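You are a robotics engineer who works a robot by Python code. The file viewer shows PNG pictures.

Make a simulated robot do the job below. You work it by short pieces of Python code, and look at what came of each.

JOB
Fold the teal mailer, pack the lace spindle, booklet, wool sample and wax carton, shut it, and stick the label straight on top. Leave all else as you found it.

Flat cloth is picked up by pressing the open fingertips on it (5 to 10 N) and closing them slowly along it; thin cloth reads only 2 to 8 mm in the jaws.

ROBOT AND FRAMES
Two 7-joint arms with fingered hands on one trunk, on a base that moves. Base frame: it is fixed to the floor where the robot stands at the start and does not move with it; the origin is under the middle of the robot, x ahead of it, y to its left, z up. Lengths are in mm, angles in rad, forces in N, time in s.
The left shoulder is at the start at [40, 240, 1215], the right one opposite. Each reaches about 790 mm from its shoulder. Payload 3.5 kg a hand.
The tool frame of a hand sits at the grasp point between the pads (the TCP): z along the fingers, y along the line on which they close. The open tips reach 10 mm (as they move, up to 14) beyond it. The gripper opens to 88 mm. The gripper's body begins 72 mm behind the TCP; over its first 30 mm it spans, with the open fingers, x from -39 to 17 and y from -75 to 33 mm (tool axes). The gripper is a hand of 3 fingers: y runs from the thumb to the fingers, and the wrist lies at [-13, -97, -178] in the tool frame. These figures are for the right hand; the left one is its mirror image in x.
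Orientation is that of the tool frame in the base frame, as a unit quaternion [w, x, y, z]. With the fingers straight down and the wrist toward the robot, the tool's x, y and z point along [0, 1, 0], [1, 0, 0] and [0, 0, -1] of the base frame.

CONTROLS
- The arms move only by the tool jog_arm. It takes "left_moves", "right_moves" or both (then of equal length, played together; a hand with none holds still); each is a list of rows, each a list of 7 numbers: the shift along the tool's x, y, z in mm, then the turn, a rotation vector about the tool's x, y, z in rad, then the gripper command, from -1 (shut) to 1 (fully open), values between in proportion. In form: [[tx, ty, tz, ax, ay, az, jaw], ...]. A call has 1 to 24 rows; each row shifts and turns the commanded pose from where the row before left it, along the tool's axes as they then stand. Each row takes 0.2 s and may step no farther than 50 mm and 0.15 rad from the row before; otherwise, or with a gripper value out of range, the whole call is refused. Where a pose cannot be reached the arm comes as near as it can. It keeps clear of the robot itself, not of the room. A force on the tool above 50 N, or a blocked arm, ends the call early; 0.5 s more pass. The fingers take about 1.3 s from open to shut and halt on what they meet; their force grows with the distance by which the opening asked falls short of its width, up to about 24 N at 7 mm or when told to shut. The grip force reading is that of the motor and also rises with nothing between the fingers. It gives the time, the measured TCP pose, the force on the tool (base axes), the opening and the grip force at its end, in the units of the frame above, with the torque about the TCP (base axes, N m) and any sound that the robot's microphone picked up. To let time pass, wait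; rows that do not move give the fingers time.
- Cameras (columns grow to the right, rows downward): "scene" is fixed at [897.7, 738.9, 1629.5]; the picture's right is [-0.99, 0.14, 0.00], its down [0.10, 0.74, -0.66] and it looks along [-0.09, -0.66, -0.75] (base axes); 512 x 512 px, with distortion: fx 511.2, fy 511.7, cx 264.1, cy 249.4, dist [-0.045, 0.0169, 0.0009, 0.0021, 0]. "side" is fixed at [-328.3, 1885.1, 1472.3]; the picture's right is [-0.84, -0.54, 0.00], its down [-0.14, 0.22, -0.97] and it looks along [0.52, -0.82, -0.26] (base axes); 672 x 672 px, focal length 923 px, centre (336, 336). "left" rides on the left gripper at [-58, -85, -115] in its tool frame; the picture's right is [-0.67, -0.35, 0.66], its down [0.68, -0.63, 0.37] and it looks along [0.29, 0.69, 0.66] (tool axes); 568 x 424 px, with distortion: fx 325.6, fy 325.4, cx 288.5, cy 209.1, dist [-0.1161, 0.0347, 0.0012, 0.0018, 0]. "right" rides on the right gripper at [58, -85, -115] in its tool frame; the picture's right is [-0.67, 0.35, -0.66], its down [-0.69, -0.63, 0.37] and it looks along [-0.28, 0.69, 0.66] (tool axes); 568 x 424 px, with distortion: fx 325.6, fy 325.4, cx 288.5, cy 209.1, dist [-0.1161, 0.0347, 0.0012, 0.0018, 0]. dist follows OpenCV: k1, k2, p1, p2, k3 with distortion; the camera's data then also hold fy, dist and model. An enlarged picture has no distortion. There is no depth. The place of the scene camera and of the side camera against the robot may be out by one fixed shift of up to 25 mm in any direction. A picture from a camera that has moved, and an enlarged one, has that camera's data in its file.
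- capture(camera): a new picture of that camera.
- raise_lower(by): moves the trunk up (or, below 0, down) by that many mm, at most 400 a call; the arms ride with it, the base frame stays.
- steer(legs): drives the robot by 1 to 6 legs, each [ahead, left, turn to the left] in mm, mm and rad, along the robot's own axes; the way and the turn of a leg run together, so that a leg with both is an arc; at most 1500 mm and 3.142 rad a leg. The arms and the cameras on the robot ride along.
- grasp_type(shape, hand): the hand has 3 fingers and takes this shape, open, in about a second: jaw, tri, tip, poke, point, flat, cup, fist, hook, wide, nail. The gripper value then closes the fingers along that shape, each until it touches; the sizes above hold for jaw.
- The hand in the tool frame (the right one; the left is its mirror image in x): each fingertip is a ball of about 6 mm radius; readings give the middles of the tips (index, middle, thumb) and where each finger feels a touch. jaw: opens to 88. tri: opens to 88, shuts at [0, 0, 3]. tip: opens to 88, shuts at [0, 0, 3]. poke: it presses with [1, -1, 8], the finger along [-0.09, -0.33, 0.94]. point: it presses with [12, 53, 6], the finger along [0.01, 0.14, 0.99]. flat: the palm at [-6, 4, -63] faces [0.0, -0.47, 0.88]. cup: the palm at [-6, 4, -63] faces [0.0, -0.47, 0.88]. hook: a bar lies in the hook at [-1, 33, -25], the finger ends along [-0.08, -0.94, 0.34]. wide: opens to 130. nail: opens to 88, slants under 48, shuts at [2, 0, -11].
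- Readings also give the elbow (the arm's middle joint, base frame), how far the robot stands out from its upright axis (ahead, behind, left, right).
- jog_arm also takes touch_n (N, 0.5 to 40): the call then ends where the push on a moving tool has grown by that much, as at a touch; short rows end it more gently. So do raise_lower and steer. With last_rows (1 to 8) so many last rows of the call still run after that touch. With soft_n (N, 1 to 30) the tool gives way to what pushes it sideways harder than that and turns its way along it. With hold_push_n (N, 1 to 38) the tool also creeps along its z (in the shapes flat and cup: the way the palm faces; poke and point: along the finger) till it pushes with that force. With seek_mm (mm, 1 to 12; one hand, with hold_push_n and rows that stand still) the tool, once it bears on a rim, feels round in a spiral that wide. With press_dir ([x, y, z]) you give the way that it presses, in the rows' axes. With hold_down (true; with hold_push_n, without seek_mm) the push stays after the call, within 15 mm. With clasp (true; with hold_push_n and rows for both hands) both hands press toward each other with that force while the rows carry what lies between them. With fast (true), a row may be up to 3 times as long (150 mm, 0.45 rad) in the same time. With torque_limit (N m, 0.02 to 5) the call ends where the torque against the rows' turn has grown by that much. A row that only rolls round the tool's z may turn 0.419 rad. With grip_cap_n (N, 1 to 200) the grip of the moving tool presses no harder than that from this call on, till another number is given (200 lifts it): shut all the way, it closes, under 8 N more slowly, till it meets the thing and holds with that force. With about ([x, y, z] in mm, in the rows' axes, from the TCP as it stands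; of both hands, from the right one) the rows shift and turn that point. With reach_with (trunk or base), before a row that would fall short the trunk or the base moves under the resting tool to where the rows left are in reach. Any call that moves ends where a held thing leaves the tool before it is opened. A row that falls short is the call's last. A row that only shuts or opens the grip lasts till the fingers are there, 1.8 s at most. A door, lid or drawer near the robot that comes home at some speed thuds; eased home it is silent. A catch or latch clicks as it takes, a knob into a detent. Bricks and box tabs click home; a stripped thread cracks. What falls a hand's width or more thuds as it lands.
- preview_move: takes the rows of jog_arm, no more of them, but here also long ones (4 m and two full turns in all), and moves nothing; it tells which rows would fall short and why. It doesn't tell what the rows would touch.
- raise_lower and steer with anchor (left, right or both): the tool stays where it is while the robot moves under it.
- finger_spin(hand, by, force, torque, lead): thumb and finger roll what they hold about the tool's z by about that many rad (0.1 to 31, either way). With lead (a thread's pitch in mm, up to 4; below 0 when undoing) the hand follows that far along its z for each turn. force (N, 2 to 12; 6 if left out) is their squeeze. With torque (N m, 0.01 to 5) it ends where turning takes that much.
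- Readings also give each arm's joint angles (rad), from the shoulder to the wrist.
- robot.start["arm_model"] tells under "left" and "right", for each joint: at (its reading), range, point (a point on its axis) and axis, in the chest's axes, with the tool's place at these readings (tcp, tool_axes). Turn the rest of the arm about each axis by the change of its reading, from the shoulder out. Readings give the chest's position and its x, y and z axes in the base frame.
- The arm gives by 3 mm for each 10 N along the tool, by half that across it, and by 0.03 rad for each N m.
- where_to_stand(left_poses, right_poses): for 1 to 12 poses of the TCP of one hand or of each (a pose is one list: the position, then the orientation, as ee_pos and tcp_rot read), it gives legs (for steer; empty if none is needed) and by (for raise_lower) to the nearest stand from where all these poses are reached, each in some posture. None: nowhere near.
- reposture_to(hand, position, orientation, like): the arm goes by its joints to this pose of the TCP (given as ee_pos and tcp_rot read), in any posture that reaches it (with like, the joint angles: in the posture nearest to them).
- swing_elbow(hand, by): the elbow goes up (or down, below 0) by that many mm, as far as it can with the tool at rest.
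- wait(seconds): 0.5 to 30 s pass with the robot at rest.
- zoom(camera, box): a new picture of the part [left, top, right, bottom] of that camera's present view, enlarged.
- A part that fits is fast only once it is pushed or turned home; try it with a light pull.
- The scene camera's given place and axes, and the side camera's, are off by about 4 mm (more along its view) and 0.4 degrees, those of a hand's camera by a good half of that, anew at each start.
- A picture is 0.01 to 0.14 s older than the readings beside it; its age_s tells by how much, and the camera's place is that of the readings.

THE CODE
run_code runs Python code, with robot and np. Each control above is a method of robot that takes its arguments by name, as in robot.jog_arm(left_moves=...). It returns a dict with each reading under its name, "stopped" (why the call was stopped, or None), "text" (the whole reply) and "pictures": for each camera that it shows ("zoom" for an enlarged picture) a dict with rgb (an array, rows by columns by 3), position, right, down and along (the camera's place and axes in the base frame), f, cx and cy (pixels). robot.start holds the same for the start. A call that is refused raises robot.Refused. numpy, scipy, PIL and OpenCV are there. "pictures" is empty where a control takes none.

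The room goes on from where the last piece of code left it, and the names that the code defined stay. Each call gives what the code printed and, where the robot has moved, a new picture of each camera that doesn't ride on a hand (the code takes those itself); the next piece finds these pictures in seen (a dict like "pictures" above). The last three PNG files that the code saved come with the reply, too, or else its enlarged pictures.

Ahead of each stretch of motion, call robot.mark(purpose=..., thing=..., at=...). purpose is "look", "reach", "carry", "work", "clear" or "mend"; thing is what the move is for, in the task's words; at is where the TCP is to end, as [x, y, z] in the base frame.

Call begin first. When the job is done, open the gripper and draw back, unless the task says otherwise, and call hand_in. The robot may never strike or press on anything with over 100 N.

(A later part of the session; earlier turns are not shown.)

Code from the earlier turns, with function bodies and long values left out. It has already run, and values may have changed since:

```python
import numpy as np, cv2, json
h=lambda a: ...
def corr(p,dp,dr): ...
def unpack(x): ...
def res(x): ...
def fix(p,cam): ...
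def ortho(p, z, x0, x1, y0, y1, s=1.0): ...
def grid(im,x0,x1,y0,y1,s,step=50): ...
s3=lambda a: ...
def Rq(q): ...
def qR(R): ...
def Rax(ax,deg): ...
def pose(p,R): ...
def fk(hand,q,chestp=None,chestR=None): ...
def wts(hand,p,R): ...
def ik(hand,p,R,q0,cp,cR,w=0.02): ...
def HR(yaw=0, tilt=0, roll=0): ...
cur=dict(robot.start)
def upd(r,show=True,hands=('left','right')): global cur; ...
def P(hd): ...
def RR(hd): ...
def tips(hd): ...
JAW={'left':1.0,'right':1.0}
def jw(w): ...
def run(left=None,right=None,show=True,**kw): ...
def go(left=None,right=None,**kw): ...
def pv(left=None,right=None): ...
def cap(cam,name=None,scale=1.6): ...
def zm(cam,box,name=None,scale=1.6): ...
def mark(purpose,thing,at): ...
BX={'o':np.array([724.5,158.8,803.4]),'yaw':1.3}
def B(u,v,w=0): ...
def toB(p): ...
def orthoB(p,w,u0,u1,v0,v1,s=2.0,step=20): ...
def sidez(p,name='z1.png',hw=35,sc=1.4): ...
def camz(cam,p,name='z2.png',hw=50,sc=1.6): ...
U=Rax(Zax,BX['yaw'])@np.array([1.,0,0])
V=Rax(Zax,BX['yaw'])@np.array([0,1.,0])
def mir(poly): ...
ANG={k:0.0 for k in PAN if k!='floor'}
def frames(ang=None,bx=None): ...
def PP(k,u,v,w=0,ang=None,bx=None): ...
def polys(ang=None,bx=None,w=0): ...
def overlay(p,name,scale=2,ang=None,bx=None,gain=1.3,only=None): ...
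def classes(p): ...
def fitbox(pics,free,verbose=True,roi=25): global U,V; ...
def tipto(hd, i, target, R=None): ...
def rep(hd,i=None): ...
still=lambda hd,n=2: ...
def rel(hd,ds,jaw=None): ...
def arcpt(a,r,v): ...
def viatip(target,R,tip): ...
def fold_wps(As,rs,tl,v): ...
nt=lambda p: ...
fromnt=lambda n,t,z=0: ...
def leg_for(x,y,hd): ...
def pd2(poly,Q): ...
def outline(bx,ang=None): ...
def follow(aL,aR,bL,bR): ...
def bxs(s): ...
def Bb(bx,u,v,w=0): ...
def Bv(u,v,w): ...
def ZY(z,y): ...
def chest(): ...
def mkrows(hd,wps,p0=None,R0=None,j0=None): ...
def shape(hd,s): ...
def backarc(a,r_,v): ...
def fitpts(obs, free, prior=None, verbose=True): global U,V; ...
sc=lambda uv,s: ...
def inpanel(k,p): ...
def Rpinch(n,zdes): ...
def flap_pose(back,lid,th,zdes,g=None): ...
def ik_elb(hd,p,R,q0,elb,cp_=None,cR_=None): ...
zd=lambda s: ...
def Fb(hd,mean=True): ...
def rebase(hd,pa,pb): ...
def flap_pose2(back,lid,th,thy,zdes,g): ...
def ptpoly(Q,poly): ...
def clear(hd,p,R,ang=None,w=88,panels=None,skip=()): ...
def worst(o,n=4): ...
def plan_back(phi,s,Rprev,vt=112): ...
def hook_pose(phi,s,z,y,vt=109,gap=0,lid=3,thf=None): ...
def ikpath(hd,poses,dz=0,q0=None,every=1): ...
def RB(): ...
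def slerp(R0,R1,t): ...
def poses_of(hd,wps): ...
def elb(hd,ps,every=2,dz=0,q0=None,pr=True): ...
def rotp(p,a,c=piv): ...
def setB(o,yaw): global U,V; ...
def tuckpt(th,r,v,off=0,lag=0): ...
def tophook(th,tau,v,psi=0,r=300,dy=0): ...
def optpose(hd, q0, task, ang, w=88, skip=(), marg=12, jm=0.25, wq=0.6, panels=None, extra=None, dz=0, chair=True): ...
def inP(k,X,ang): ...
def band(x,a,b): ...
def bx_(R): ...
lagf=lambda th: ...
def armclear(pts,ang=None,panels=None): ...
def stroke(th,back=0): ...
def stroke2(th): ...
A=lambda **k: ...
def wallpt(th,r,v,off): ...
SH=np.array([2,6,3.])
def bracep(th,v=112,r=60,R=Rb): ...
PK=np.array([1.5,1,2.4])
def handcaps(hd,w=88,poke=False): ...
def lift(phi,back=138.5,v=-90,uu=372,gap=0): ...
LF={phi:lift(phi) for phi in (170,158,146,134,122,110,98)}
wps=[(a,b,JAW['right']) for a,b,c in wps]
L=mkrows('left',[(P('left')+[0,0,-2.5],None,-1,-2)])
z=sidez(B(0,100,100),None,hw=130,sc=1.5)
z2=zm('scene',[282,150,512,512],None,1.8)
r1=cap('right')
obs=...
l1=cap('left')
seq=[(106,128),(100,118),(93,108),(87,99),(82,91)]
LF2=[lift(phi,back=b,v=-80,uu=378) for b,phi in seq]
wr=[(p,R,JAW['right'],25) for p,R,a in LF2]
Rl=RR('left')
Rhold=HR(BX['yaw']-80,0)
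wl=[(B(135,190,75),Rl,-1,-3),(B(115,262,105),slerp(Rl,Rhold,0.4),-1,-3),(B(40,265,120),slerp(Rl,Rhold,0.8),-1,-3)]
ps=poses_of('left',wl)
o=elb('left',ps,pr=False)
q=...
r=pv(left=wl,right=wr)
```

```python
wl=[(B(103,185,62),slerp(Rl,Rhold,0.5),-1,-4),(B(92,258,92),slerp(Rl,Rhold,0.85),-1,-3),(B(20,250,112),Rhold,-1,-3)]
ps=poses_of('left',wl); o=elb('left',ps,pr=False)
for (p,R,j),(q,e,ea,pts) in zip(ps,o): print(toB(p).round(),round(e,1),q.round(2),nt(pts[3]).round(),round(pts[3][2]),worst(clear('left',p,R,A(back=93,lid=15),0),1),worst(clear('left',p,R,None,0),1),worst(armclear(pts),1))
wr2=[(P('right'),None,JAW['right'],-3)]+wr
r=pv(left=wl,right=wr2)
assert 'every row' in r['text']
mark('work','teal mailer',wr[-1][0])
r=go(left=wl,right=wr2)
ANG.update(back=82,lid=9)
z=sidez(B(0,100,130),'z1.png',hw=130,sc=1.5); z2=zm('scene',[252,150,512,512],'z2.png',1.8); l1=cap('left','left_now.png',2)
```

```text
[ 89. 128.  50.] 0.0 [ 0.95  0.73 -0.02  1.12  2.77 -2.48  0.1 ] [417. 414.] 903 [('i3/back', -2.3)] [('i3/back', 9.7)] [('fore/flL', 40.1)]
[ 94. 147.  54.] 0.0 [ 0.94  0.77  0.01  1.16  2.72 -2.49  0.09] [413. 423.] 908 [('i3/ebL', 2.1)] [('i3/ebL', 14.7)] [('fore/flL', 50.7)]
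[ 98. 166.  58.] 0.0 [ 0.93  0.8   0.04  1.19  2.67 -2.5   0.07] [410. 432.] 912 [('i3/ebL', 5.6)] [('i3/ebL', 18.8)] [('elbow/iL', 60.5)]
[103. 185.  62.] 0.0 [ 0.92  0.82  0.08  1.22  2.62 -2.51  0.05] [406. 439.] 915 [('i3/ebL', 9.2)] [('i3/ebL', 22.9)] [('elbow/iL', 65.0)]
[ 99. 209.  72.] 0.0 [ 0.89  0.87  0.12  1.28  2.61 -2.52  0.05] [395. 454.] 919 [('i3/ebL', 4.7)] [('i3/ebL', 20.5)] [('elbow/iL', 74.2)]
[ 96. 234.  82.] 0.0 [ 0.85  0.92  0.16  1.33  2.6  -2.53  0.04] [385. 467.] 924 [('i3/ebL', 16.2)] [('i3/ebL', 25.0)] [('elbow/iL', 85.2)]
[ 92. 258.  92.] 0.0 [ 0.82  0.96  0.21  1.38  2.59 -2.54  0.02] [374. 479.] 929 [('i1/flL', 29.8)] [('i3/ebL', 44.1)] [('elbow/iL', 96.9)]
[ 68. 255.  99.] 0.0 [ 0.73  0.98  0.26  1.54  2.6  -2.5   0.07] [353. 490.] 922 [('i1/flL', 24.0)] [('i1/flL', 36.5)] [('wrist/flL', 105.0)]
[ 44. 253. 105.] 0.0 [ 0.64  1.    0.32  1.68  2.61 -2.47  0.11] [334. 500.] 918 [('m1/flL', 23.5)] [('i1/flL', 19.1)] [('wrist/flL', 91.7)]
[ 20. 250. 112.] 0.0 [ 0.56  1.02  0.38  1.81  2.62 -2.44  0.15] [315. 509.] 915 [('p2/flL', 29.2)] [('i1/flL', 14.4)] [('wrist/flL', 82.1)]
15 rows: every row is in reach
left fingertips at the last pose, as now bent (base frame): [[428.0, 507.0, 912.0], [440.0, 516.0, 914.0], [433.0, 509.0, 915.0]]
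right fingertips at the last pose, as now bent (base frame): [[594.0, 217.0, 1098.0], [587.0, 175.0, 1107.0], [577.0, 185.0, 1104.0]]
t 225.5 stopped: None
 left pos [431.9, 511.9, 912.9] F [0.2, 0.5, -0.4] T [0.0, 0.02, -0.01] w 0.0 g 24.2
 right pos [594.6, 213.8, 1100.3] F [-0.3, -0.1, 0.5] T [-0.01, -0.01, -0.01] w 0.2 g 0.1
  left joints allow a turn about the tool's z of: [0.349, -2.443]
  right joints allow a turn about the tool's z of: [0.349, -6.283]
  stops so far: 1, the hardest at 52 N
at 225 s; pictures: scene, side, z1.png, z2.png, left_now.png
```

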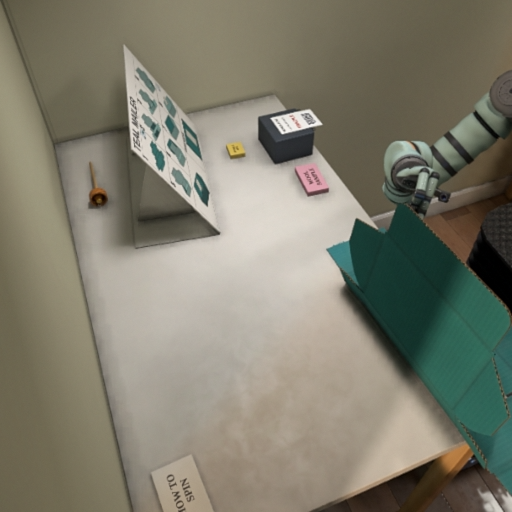

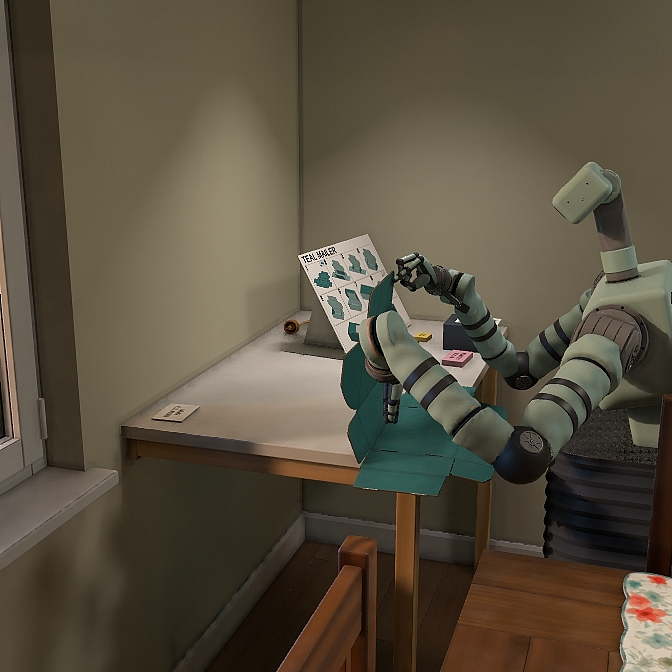

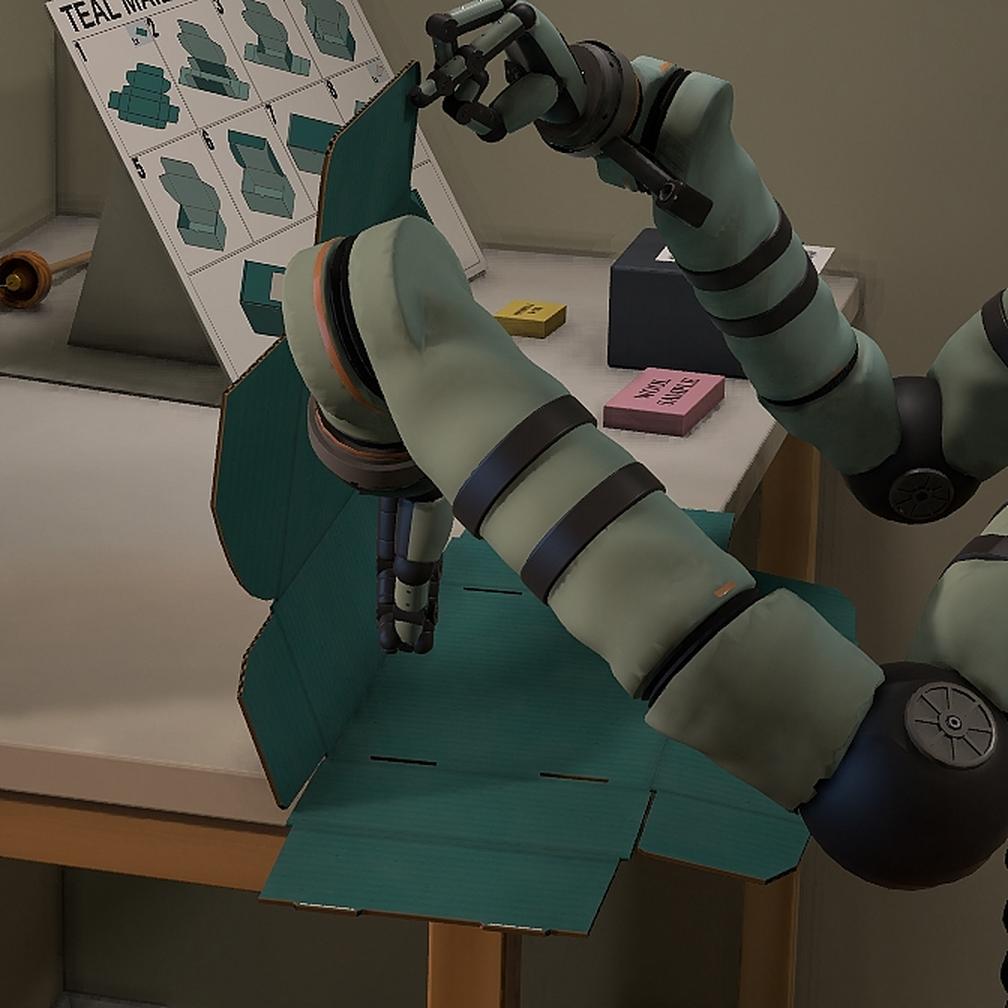

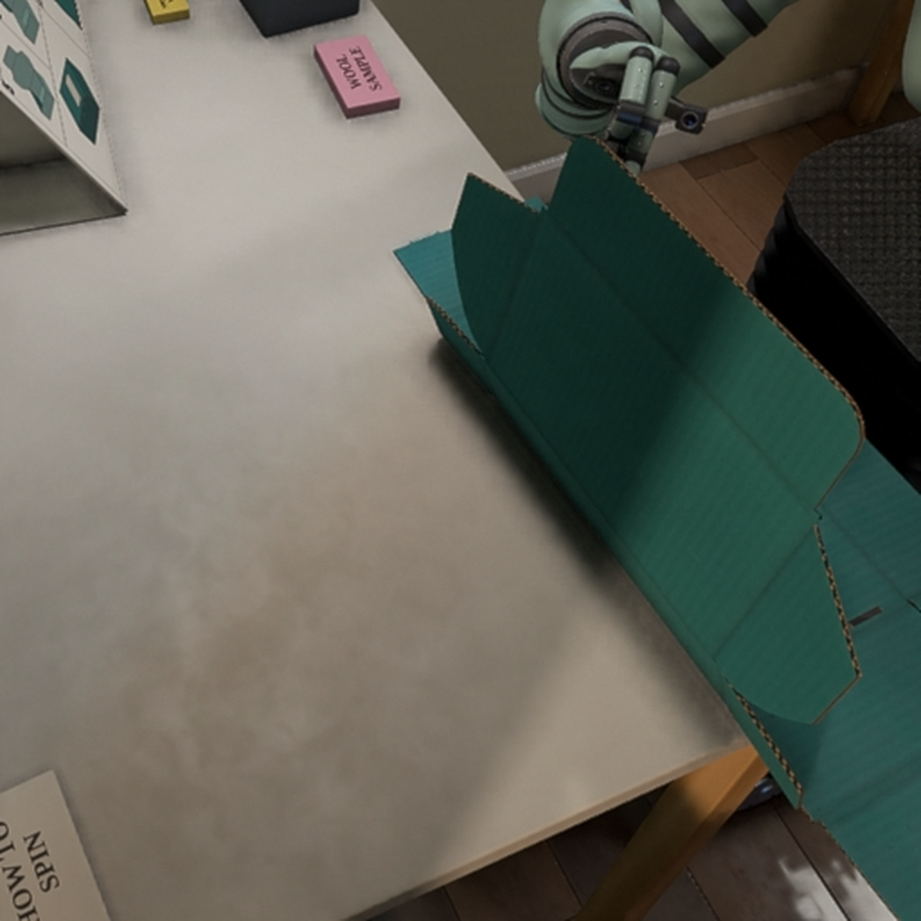

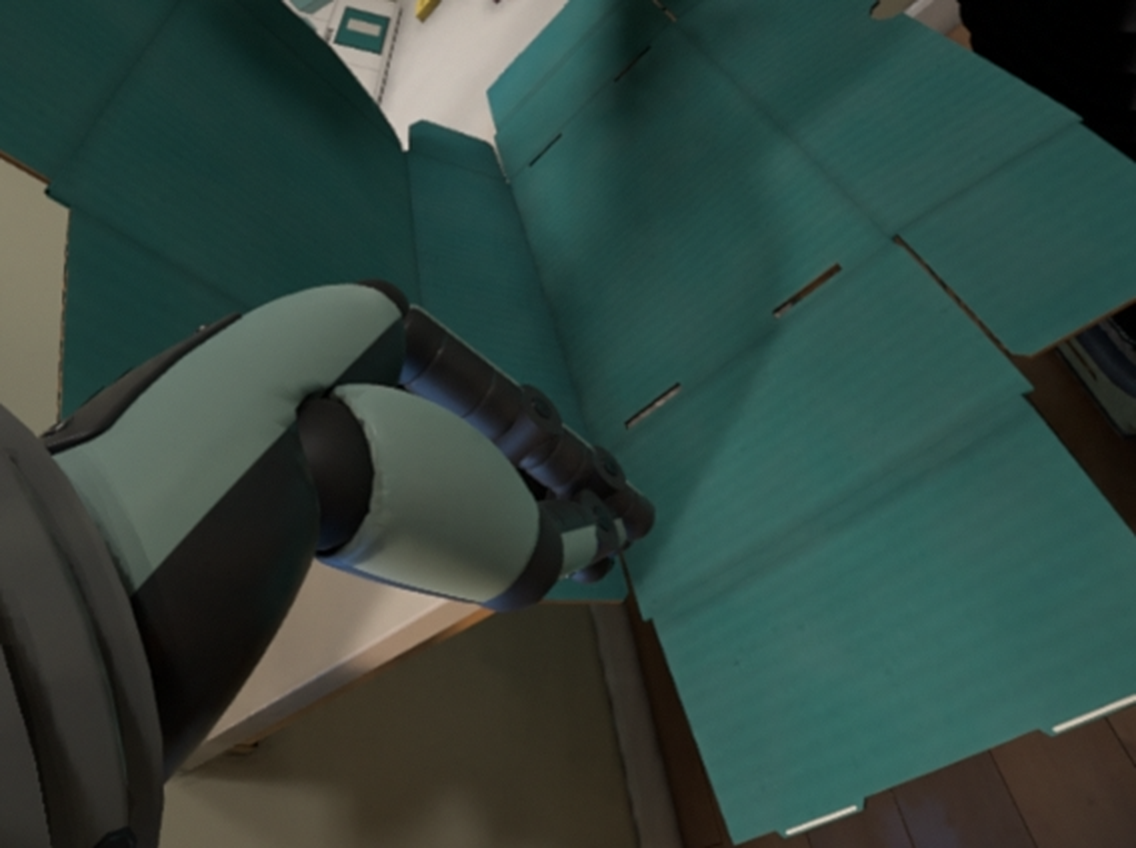

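```python
ANG.update(back=75,lid=20)
obs=[(z,sc((260,897),1.5),'iL',(75.5,309.5,0)),(z,sc((588,932),1.5),'iL',(-75.5,309.5,0)),(z,sc((465,589),1.5),'floor',(60,-131.5,0)),(z,sc((608,779),1.5),'floor',(-60,131.5,0)),
(z2,sc((393,252),1.8),'iR',(75.5,-309.5,0)),
(z,sc((275,600),1.5),'back',(165,132,-1.5)),(z2,sc((470,174),1.8),'flR',(292,-201,-1.5)),(z2,sc((817,511),1.8),'lid',(325,124,-1.5)),(l1,sc((47,183),2),'lid',(325,123,0)),(l1,sc((405,152),2),'back',(165,-133,0)),
(z,sc((766,880),1.5),'efL',(-146.5,212,-1.5)),(z,sc((224,395),1.5),'flL',(292,201,-1.5)),(z2,sc((860,675),1.8),'flL',(292,201,-1.5)),(z,sc((283,806),1.5),'ebL',(86,210,-1.5)),(z,sc((416,63),1.5),'tuck',(400,-110,-1.5))]
fitpts(obs,['x','y','yaw','back','lid','front','flL','ebL','tuck'])
print(nt(BX['o']))
overlay(z,'o1.png',1.5)
print(worst(clear('right',P('right'),RR('right')),3))
```

```text
fit [494.58 266.59 803.4 ] 18.52 {'front': np.float64(-6.4), 'back': np.float64(70.0), 'lid': np.float64(25.6), 'tuck': np.float64(-0.8), 'ebL': np.float64(-3.2), 'flL': np.float64(-17.6), 'ebR': np.float64(-4.1)} res [0.4 0.4 1.5 1.  1.3 2.8 1.5 0.7 1.7 0.8 0.3 0.9 0.5 1.8 2.2]
[546.04 132.36]
[('i3/tuck', 3.2), ('m2/tuck', 10.3), ('m3/tuck', 11.3)]
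at 225 s; pictures: o1.png
```

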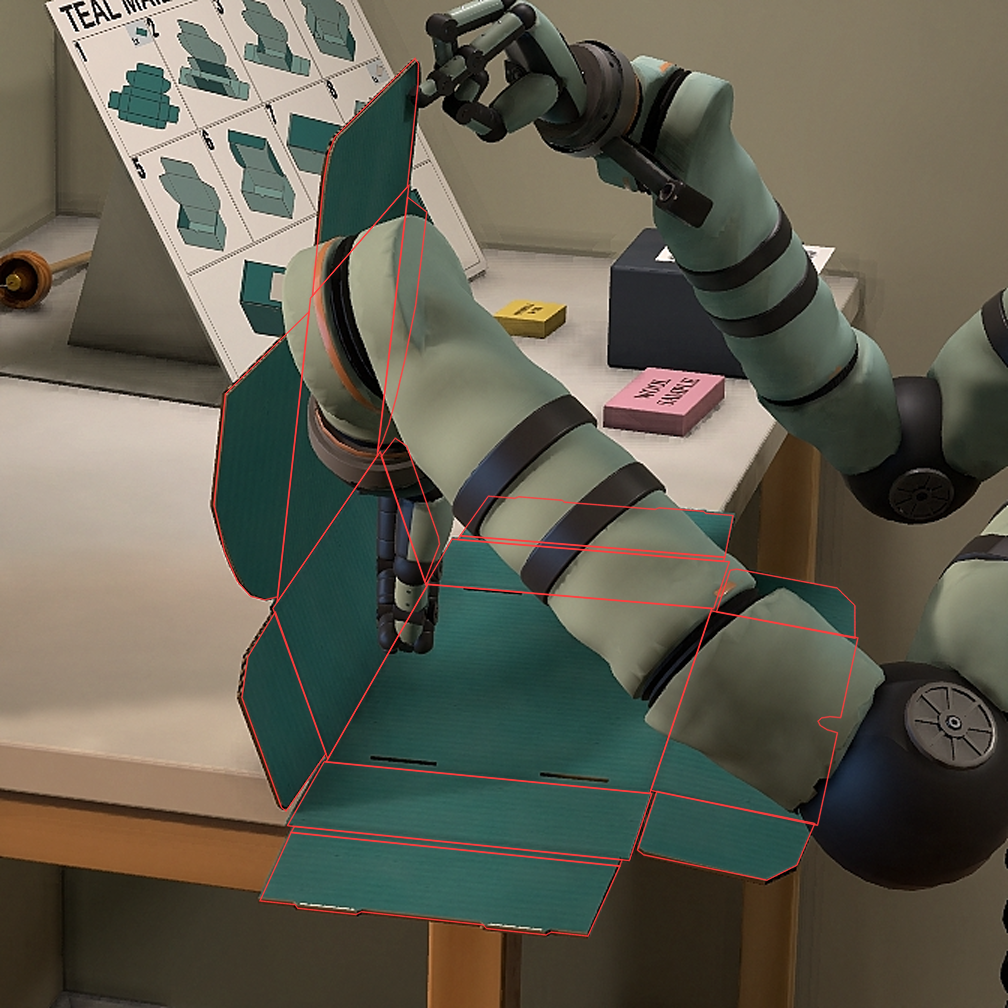

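```python
ANG['tuck']=0
KFr=np.array([(-7,.45,.88,.12,.1,-.15,.98),(35,.55,.83,0.08,.1,-.1,.98),(75,.66,.74,-.1,0.05,.1,1),(100,.68,.68,-.28,.15,.25,.95),(130,.62,.62,-.48,.3,.35,.87)])
def fstroke(th,v=-55,r=66,gap=0):
    k=[np.interp(th,KFr[:,0],KFr[:,i]) for i in range(1,7)]; R=ZY(RB()@k[:3],RB()@k[3:])
    a=A(front=th); nrm=-frames(a)['front'][0][:,2]
    p=PP('front',-81.5-r,v,-48,ang=a)-R@PK
    for it in range(80):
        m=min(clear('right',p,R,a,panels=['front','efR']).values())
        if m<0.2: break
        p=p-nrm*m*0.8
    return p+nrm*gap,R,a
Rhold=HR(BX['yaw']-78,0); ph=B(-2,25,6)-Rhold@SH
FS={th:fstroke(th) for th in (-6.4,10,25,40,55,70,85,100,114,128)}
p0,R0,_=fstroke(-6.4,gap=10); Rc=RR('right'); J=JAW['right']
wr=[(B(-40,-130,250),slerp(Rc,R0,0.3),J,45),(B(-175,-135,110),slerp(Rc,R0,0.8),J,45),(p0-U*42+[0,0,8]-V*35,R0,J,45),(p0,R0,J,30)]
ps=poses_of('right',wr); o=elb('right',ps,pr=False)
for (p,R,j),(q,e,ea,pts) in zip(ps,o): print(toB(p).round(),round(e,1),q.round(2),nt(pts[3]).round(),round(pts[3][2]),'wr',nt(pts[5]).round(),round(pts[5][2]),worst(clear('right',p,R),1),worst(armclear(pts),1))
for th,(p,R,a) in FS.items():
    q,e,ea,pts=ik('right',p,R,q,*chest(),0.005)
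    print(th,toB(p).round(),inP('front',p+R@PK,a).round(),round(e,1),q.round(2),'wr',nt(pts[5]).round(),round(pts[5][2]),worst(clear('right',p,R,a),4),worst(armclear(pts,a),1),worst(clear('left',ph,Rhold,a,0,panels=['front','efL']),1))
wl=[(B(0,120,85),Rhold,-1,45),(ph+[0,0,18],Rhold,-1,40),(ph,Rhold,-1)]
ps=poses_of('left',wl); o=elb('left',ps,pr=False)
for (p,R,j),(q,e,ea,pts) in zip(ps,o): print(toB(p).round(),round(e,1),q.round(2),nt(pts[3]).round(),round(pts[3][2]),worst(clear('left',p,R,None,0),1),worst(armclear(pts,A(front=90)),1),worst(armclear(pts,A(front=45)),1),worst(armclear(pts),1))
pv(right=wr+[(p,R,J,50) for p,R,a in list(FS.values())[:7]]);
```

```text
[ 49. -94. 285.] 0.0 [ 0.83  0.25 -0.24  2.13  1.08 -0.61 -0.13] [ 362. -254.] 817 wr [ 500. -126.] 1035 [('i3/tuck', 33.0)] [('fore/iR', 77.8)]
[  19. -106.  273.] 0.0 [ 0.73  0.28 -0.25  2.23  1.1  -0.58 -0.14] [ 335. -267.] 801 wr [ 474. -140.] 1018 [('i3/tuck', 63.6)] [('fore/iR', 90.3)]
[ -10. -118.  262.] 0.0 [ 0.62  0.31 -0.25  2.33  1.14 -0.53 -0.17] [ 305. -284.] 788 wr [ 449. -153.] 1001 [('i3/tuck', 94.1)] [('fore/iR', 105.3)]
[ -40. -130.  250.] 0.0 [ 0.51  0.37 -0.26  2.41  1.2  -0.45 -0.23] [ 273. -305.] 781 wr [ 423. -167.] 984 [('i3/tuck', 124.8)] [('fore/iR', 121.2)]
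[ -67. -131.  222.] 0.0 [ 0.42  0.55 -0.4   2.44  1.21 -0.14 -0.39] [ 244. -354.] 793 wr [ 400. -169.] 948 [('ring/iR', 124.2)] [('wrist/iR', 122.3)]
[ -94. -132.  194.] 0.0 [ 0.4   0.76 -0.6   2.46  1.    0.22 -0.37] [ 233. -402.] 823 wr [ 376. -170.] 913 [('ring/efR', 101.1)] [('wrist/efR', 98.7)]
[-121. -133.  166.] 0.0 [ 0.36  0.85 -0.75  2.44  0.79  0.46 -0.34] [ 218. -421.] 836 wr [ 353. -171.] 878 [('ring/efR', 82.1)] [('wrist/efR', 77.6)]
[-148. -134.  138.] 0.0 [ 0.31  0.89 -0.87  2.4   0.59  0.66 -0.32] [ 203. -429.] 841 wr [ 330. -171.] 843 [('ring/efR', 69.5)] [('wrist/efR', 62.4)]
[-175. -135.  110.] 0.0 [ 0.27  0.9  -0.98  2.34  0.41  0.84 -0.32] [ 188. -431.] 841 wr [ 306. -171.] 808 [('ring/efR', 70.3)] [('wrist/efR', 59.4)]
[-177. -124.   73.] 0.0 [ 0.28  0.83 -1.05  2.2   0.29  0.96 -0.31] [ 190. -416.] 827 wr [ 305. -159.] 768 [('t1/efR', 52.2)] [('wrist/efR', 44.4)]
[-180. -114.   36.] 0.0 [ 0.29  0.76 -1.11  2.04  0.18  1.09 -0.31] [ 192. -398.] 812 wr [ 303. -147.] 728 [('t1/front', 31.0)] [('wrist/efR', 44.5)]
[-182. -103.   -1.] 0.0 [ 0.31  0.68 -1.15  1.88  0.09  1.23 -0.31] [ 194. -378.] 798 wr [ 301. -135.] 688 [('m2/front', 14.2)] [('wrist/efR', 60.4)]
[-185.  -93.  -37.] 0.0 [ 0.32  0.59 -1.19  1.69 -0.    1.37 -0.32] [ 197. -354.] 784 wr [ 300. -123.] 648 [('m1/front', 17.2)] [('wrist/efR', 87.3)]
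[-164.  -75.  -41.] 0.0 [ 0.37  0.52 -1.18  1.62  0.02  1.35 -0.3 ] [ 212. -334.] 776 wr [ 319. -104.] 644 [('m1/front', 7.9)] [('wrist/efR', 78.0)]
[-143.  -58.  -45.] 0.0 [ 0.42  0.45 -1.18  1.54  0.03  1.35 -0.28] [ 227. -314.] 771 wr [339. -85.] 640 [('m1/front', 10.3)] [('wrist/efR', 72.7)]
-6.4 [-144.  -58.  -36.] [-148.  -55.  -27.] 0.0 [ 0.41  0.47 -1.17  1.59  0.06  1.31 -0.28] wr [338. -85.] 649 [('m1/front', 0.2), ('m1/efR', 0.8), ('i1/front', 1.6), ('i2/front', 3.1)] [('wrist/efR', 63.6)] [('i3/front', 65.5)]
10 [-150.  -58.  -13.] [-148.  -55.  -23.] 0.0 [ 0.36  0.5  -1.15  1.72  0.11  1.19 -0.32] wr [325. -84.] 675 [('m1/front', 0.2), ('m2/front', 1.2), ('m1/efR', 2.7), ('p2/front', 5.1)] [('wrist/efR', 66.3)] [('i3/front', 65.5)]
25 [-150.  -58.    7.] [-148.  -55.  -21.] 0.0 [ 0.33  0.51 -1.12  1.82  0.17  1.08 -0.34] wr [320. -83.] 697 [('m1/front', 0.0), ('m2/front', 1.0), ('m1/efR', 9.1), ('p2/front', 9.9)] [('wrist/efR', 69.2)] [('i3/front', 65.5)]
40 [-143.  -58.   27.] [-148.  -55.  -18.] 0.0 [ 0.31  0.52 -1.07  1.92  0.24  0.94 -0.37] wr [320. -83.] 722 [('m1/front', 0.0), ('m2/front', 1.0), ('i3/front', 9.2), ('i2/front', 11.1)] [('wrist/efR', 68.7)] [('i3/front', 65.5)]
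55 [-129.  -58.   45.] [-147.  -55.  -13.] 0.0 [ 0.29  0.52 -1.01  2.02  0.32  0.74 -0.41] wr [327. -86.] 752 [('m1/front', 0.1), ('m2/front', 1.1), ('i3/front', 4.4), ('i2/front', 9.2)] [('wrist/efR', 61.1)] [('cam/front', 52.5)]
70 [-112.  -58.   57.] [-148.  -55.   -9.] 0.0 [ 0.28  0.5  -0.93  2.09  0.39  0.55 -0.43] wr [338. -89.] 778 [('i3/front', 0.1), ('m2/front', 3.5), ('m1/front', 3.6), ('m3/front', 6.9)] [('wrist/efR', 52.5)] [('cam/front', 33.1)]
85 [-95. -58.  63.] [-148.  -55.   -9.] 0.0 [ 0.26  0.47 -0.85  2.15  0.47  0.31 -0.42] wr [347. -91.] 802 [('i3/front', 0.1), ('m2/front', 7.7), ('m3/front', 8.7), ('m1/front', 10.0)] [('wrist/efR', 48.0)] [('cam/front', 20.8)]
100 [-78. -58.  65.] [-148.  -55.   -9.] 0.0 [ 0.23  0.4  -0.76  2.2   0.53  0.05 -0.37] wr [357. -92.] 826 [('i3/front', 0.1), ('m2/front', 10.0), ('m3/front', 11.0), ('i2/front', 12.7)] [('wrist/efR', 44.6)] [('cam/front', 22.5)]
114 [-62. -58.  62.] [-148.  -55.   -9.] 0.0 [ 0.24  0.34 -0.69  2.22  0.58 -0.16 -0.29] wr [369. -93.] 843 [('i3/front', 0.1), ('m2/front', 11.7), ('m3/front', 12.7), ('i2/front', 14.1)] [('wrist/efR', 40.5)] [('t1/front', 22.6)]
128 [-48. -58.  55.] [-148.  -55.   -9.] 0.0 [ 0.26  0.28 -0.63  2.22  0.61 -0.36 -0.2 ] wr [382. -92.] 857 [('i3/front', 0.1), ('m2/front', 13.7), ('m3/front', 14.7), ('i2/front', 15.3)] [('wrist/efR', 37.0)] [('t1/front', 6.2)]
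[ 14. 219. 103.] 0.0 [ 0.53  1.06  0.29  1.91  2.49 -2.22  0.08] [308. 514.] 919 [('p2/flL', 68.6)] [('wrist/flL', 90.6)] [('wrist/flL', 90.6)] [('wrist/flL', 90.6)]
[  9. 186.  97.] 0.0 [ 0.56  1.01  0.24  1.99  2.41 -2.17  0.15] [317. 504.] 908 [('p2/flL', 63.5)] [('wrist/flL', 76.0)] [('wrist/flL', 76.0)] [('wrist/flL', 76.0)]
[  5. 153.  91.] 0.0 [ 0.59  0.96  0.17  2.06  2.33 -2.13  0.22] [327. 492.] 898 [('p2/lid', 59.2)] [('wrist/flL', 67.2)] [('wrist/flL', 67.2)] [('wrist/flL', 67.2)]
[  0. 120.  85.] 0.0 [ 0.63  0.91  0.09  2.12  2.25 -2.1   0.3 ] [339. 479.] 889 [('p2/lid', 63.3)] [('wrist/flL', 60.4)] [('wrist/flL', 60.4)] [('wrist/flL', 60.4)]
[-2. 90. 66.] 0.0 [ 0.65  0.82  0.02  2.14  2.13 -2.09  0.32] [345. 458.] 870 [('i3/floor', 56.7)] [('wrist/lid', 54.6)] [('wrist/lid', 54.6)] [('wrist/lid', 54.6)]
[-3. 60. 46.] 0.0 [ 0.66  0.73 -0.06  2.16  2.02 -2.08  0.34] [350. 436.] 853 [('i3/floor', 37.3)] [('fore/efL', 28.8)] [('fore/efL', 34.4)] [('wrist/lid', 54.4)]
[-5. 30. 27.] 0.0 [ 0.66  0.64 -0.13  2.15  1.9  -2.07  0.35] [353. 412.] 836 [('i3/floor', 18.0)] [('fore/efL', 3.3)] [('fore/efL', 3.5)] [('elbow/efL', 37.4)]
[-5. 30.  9.] 0.0 [ 0.62  0.6  -0.13  2.14  1.85 -2.06  0.29] [341. 405.] 824 [('i3/floor', -0.0)] [('fore/efL', -8.4)] [('fore/efL', -5.1)] [('fore/efL', 29.3)]
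22 rows: right hand would fall short: row 13 (row 13: the arm would meet the robot's body; short by 18.0 mm and 0.017 rad; another posture of the arm reaches the last pose; with reach_with the robot looks for a place from which the rows are in reach)
right fingertips at the last pose, as now bent (base frame): [[423.0, 186.0, 863.0], [415.0, 144.0, 869.0], [406.0, 154.0, 867.0]]
at 225 s; pictures: scene, side
```

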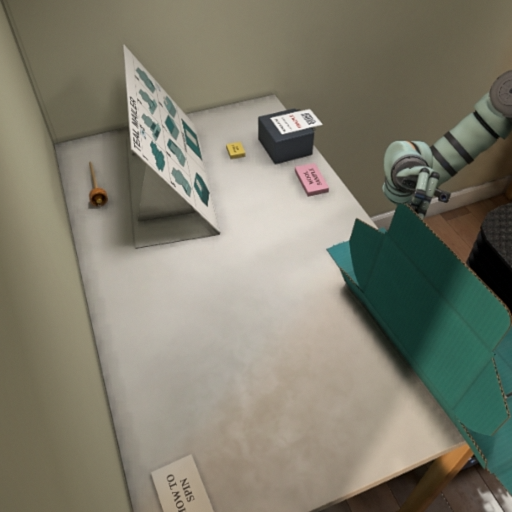

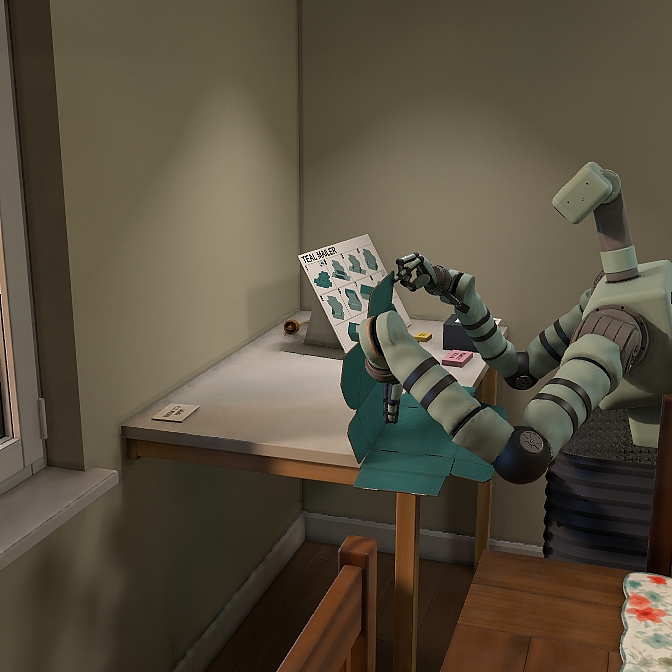

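```python
mark('reach','teal mailer',ph)
r=upd(robot.swing_elbow(hand='left',by=140))
print(nt(cur['left_elbow']),cur['left_elbow'],cur['left_joint angles'])
ps=poses_of('left',wl); o=elb('left',ps,pr=False)
for (p,R,j),(q,e,ea,pts) in zip(ps,o): print(toB(p).round(),round(e,1),q.round(2),nt(pts[3]).round(),round(pts[3][2]),worst(clear('left',p,R,None,0),1),worst(armclear(pts,A(front=90)),1),worst(armclear(pts,A(front=45)),1),worst(armclear(pts),1))
wr=[(B(-30,-170,235),slerp(Rc,R0,0.3),J,48),(B(-135,-262,70),slerp(Rc,R0,0.85),J,48),(B(-146,-245,-42),R0,J,45),(p0,R0,J,45)]
ps=poses_of('right',wr); o=elb('right',ps,pr=False)
for (p,R,j),(q,e,ea,pts) in zip(ps,o): print(toB(p).round(),round(e,1),q.round(2),nt(pts[3]).round(),round(pts[3][2]),'wr',nt(pts[5]).round(),round(pts[5][2]),worst(clear('right',p,R),1),worst(armclear(pts),1))
pv(right=wr+[(p,R,J,50) for p,R,a in list(FS.values())[:7]]);
```

```text
t 226.8 stopped: None
 left pos [433.5, 511.6, 912.3] F [0.1, 0.0, -0.6] T [0.0, 0.02, 0.02] w 0.0 g 24.4
 right pos [595.2, 215.7, 1099.1] F [0.1, 0.8, 0.1] T [0.01, 0.02, 0.01] w 0.2 g 0.1
  stops so far: 1, the hardest at 52 N
[257.75 562.4 ] [106.6, 609.4, 1069.5] [0.328, 1.648, 0.037, 1.803, 2.637, -1.518, -0.571]
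[ 15. 219. 103.] 0.0 [ 0.43  1.61 -0.06  1.9   2.53 -1.45 -0.48] [271. 559.] 1059 [('p2/flL', 67.5)] [('wrist/flL', 89.3)] [('wrist/flL', 89.3)] [('wrist/flL', 89.3)]
[ 10. 186.  97.] 0.0 [ 0.52  1.57 -0.14  1.99  2.43 -1.4  -0.36] [283. 556.] 1049 [('p2/flL', 62.7)] [('wrist/flL', 75.1)] [('wrist/flL', 75.1)] [('wrist/flL', 75.1)]
[  5. 153.  91.] 0.0 [ 0.62  1.51 -0.22  2.06  2.32 -1.36 -0.24] [298. 551.] 1036 [('p2/flL', 58.8)] [('wrist/flL', 66.8)] [('wrist/flL', 66.8)] [('wrist/flL', 66.8)]
[  0. 120.  85.] 0.0 [ 0.72  1.44 -0.31  2.12  2.21 -1.35 -0.1 ] [317. 543.] 1022 [('p2/lid', 63.3)] [('wrist/flL', 60.5)] [('wrist/flL', 60.5)] [('wrist/flL', 60.5)]
[-2. 90. 66.] 0.0 [ 0.78  1.34 -0.4   2.15  2.08 -1.35  0.  ] [336. 531.] 1000 [('i3/floor', 56.7)] [('wrist/lid', 54.6)] [('wrist/lid', 54.6)] [('wrist/lid', 54.6)]
[-3. 60. 46.] 0.0 [ 0.83  1.24 -0.49  2.17  1.95 -1.35  0.09] [354. 515.] 978 [('i3/floor', 37.3)] [('wrist/lid', 54.4)] [('wrist/lid', 54.4)] [('wrist/lid', 54.4)]
[-5. 30. 27.] 0.0 [ 0.87  1.14 -0.57  2.16  1.83 -1.36  0.17] [371. 496.] 956 [('i3/floor', 18.0)] [('wrist/lid', 58.0)] [('wrist/lid', 58.0)] [('wrist/lid', 58.0)]
[-5. 30.  9.] 0.0 [ 0.83  1.11 -0.58  2.15  1.78 -1.34  0.14] [367. 495.] 945 [('i3/floor', -0.0)] [('wrist/front', 48.1)] [('wrist/lid', 59.7)] [('wrist/lid', 59.7)]
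[  52. -103.  281.] 0.0 [ 0.83  0.29 -0.24  2.12  1.13 -0.58 -0.16] [ 361. -265.] 818 wr [ 504. -135.] 1030 [('i3/tuck', 30.1)] [('fore/iR', 80.9)]
[  25. -125.  265.] 0.0 [ 0.71  0.37 -0.23  2.22  1.21 -0.51 -0.22] [ 331. -294.] 805 wr [ 481. -159.] 1010 [('i3/tuck', 58.8)] [('fore/iR', 96.2)]
[  -3. -148.  250.] 0.0 [ 0.59  0.46 -0.23  2.3   1.34 -0.4  -0.33] [ 298. -327.] 800 wr [ 458. -183.] 989 [('i3/tuck', 90.0)] [('fore/iR', 112.3)]
[ -30. -170.  235.] 0.0 [ 0.45  0.47 -0.17  2.36  1.64 -0.41 -0.6 ] [ 255. -337.] 787 wr [ 435. -206.] 969 [('i3/flR', 120.0)] [('fore/iR', 121.5)]
[ -51. -188.  202.] 0.0 [ 0.27  0.31 -0.06  2.35  2.02 -0.63 -0.91] [ 198. -299.] 761 wr [ 420. -225.] 928 [('ring/iR', 103.5)] [('wrist/iR', 101.5)]
[ -72. -207.  169.] 0.0 [ 0.13  0.22  0.    2.3   2.29 -0.83 -1.07] [ 152. -275.] 753 wr [ 404. -243.] 887 [('ring/iR', 86.5)] [('wrist/iR', 82.2)]
[ -93. -225.  136.] 0.0 [ 0.02  0.17  0.05  2.24  2.51 -1.02 -1.16] [ 116. -262.] 755 wr [ 388. -260.] 846 [('ring/iR', 76.5)] [('wrist/iR', 68.1)]
[-114. -244.  103.] 0.0 [-0.07  0.15  0.08  2.15  2.71 -1.21 -1.21] [  89. -257.] 759 wr [ 372. -277.] 806 [('ring/iR', 82.7)] [('wrist/iR', 69.5)]
[-135. -262.   70.] 0.0 [-0.12  0.09  0.15  2.04  2.84 -1.45 -1.15] [  74. -239.] 761 wr [ 356. -294.] 765 [('t1/iR', 78.3)] [('wrist/iR', 87.2)]
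[-139. -256.   33.] 0.0 [-0.09 -0.09  0.26  1.91  2.84 -1.73 -1.  ] [  86. -188.] 757 wr [ 354. -286.] 724 [('i3/efR', 51.4)] [('wrist/iR', 92.2)]
[-142. -251.   -5.] 2.9 [-0.02 -0.29  0.45  1.79  2.84 -2.05 -0.79] [ 110. -137.] 761 wr [ 349. -278.] 689 [('i3/efR', 28.9)] [('wrist/iR', 106.1)]
[-146. -245.  -42.] 7.5 [-0.01 -0.29  0.46  1.67  2.84 -2.12 -0.83] [ 112. -135.] 761 wr [ 343. -270.] 657 [('i3/efR', 36.5)] [('wrist/iR', 124.9)]
[-145. -208.  -43.] 2.5 [-0.03 -0.34  0.39  1.64  2.84 -2.14 -0.9 ] [ 109. -121.] 766 wr [ 345. -234.] 647 [('i2/efR', 22.4)] [('wrist/efR', 114.0)]
[-145. -170.  -43.] 0.0 [-0.06 -0.38  0.31  1.61  2.81 -2.13 -0.99] [ 105. -106.] 772 wr [ 345. -197.] 642 [('m1/efR', 11.4)] [('wrist/efR', 96.0)]
[-144. -133.  -44.] 0.0 [-0.1  -0.38  0.17  1.59  2.74 -2.02 -1.15] [  96. -102.] 775 wr [ 343. -160.] 641 [('m1/efR', 10.0)] [('wrist/efR', 82.3)]
[-144.  -95.  -45.] 0.0 [-0.13 -0.38  0.05  1.56  2.68 -1.92 -1.3 ] [ 90. -98.] 778 wr [ 341. -122.] 640 [('m1/efR', 9.6)] [('wrist/efR', 74.4)]
[-143.  -58.  -45.] 0.0 [-0.14 -0.38 -0.07  1.51  2.64 -1.83 -1.44] [ 89. -95.] 780 wr [339. -85.] 640 [('m1/front', 10.3)] [('wrist/efR', 72.7)]
24 rows: every row is in reach
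right fingertips at the last pose, as now bent (base frame): [[423.0, 183.0, 864.0], [415.0, 141.0, 870.0], [405.0, 152.0, 868.0]]
at 227 s; pictures: scene, side
```

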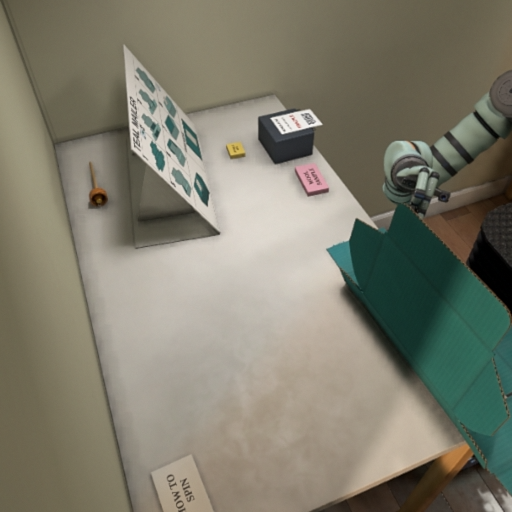

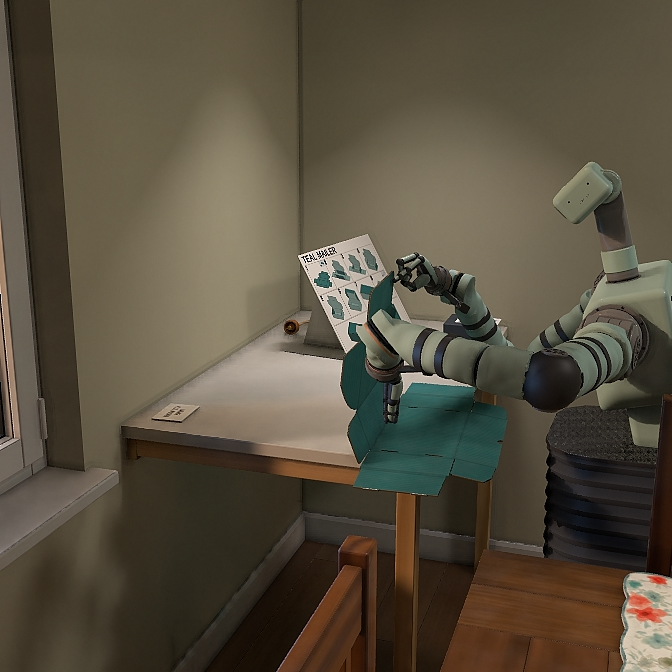

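```python
ph=B(6,25,6)-Rhold@SH
wl=[(B(2,120,85),Rhold,-1,30),(ph+[0,0,18],Rhold,-1,25),(ph+[0,0,3],Rhold,-1,8)]
mark('reach','teal mailer',p0)
r=go(left=wl,right=wr)
mark('work','teal mailer',ph)
r=run(left=still('left',4),hold_push_n=20,hold_down=True)
print([toB(t).round(1) for t in tips('left')],[toB(t).round(1) for t in tips('right')],nt(cur['left_elbow']),cur['left_elbow'],nt(cur['right_elbow']),cur['right_elbow'])
z=sidez(B(-20,100,80),None,hw=130,sc=1.5); overlay(z,'o1.png',1.5); l1=cap('left'); overlay(l1,'o2.png'); r1=cap('right'); overlay(r1,'o3.png')
```

```text
t 231.1 stopped: None
 left pos [486.5, 296.1, 818.2] F [-0.1, -0.5, -0.1] T [-0.04, 0.03, 0.02] w 0.0 g 24.0
 right pos [378.2, 164.5, 757.5] F [-1.1, 0.2, -0.1] T [-0.03, -0.01, 0.01] w 0.2 g 0.1
  left joints allow a turn about the tool's z of: [4.363, -1.745]
  right joints allow a turn about the tool's z of: [0.175, -2.443]
  stops so far: 1, the hardest at 52 N
t 232.1 stopped: None
 left pos [486.7, 295.4, 811.0] F [1.6, -0.9, 20.5] T [-0.04, 0.02, 0.04] w 0.0 g 23.7
 right pos [378.7, 162.0, 757.9] F [0.2, 0.0, 0.2] T [0.0, 0.04, 0.06] w 0.2 g 0.1
  left_mean force: [0.72, -0.08, 11.27]
  left_still pressing with: 20
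  right_mean force: [-0.06, 0.17, 0.01]
  left joints allow a turn about the tool's z of: [4.363, -1.745]
  stops so far: 1, the hardest at 52 N
[array([-2.7, 29.9,  5.9]), array([10.6, 32.6,  6.6]), array([ 3.1, 28.1,  8.1])] [array([-144.2,  -59.5,  -45.8]), array([-154.7, -100.6,  -54.5]), array([-162.6,  -89.8,  -52. ])] [370.65 495.05] [232.9, 572.9, 953.1] [ 191.78 -301.85] [262.1, -243.3, 762.8]
at 232 s; pictures: scene, side, o1.png, o2.png, o3.png
```

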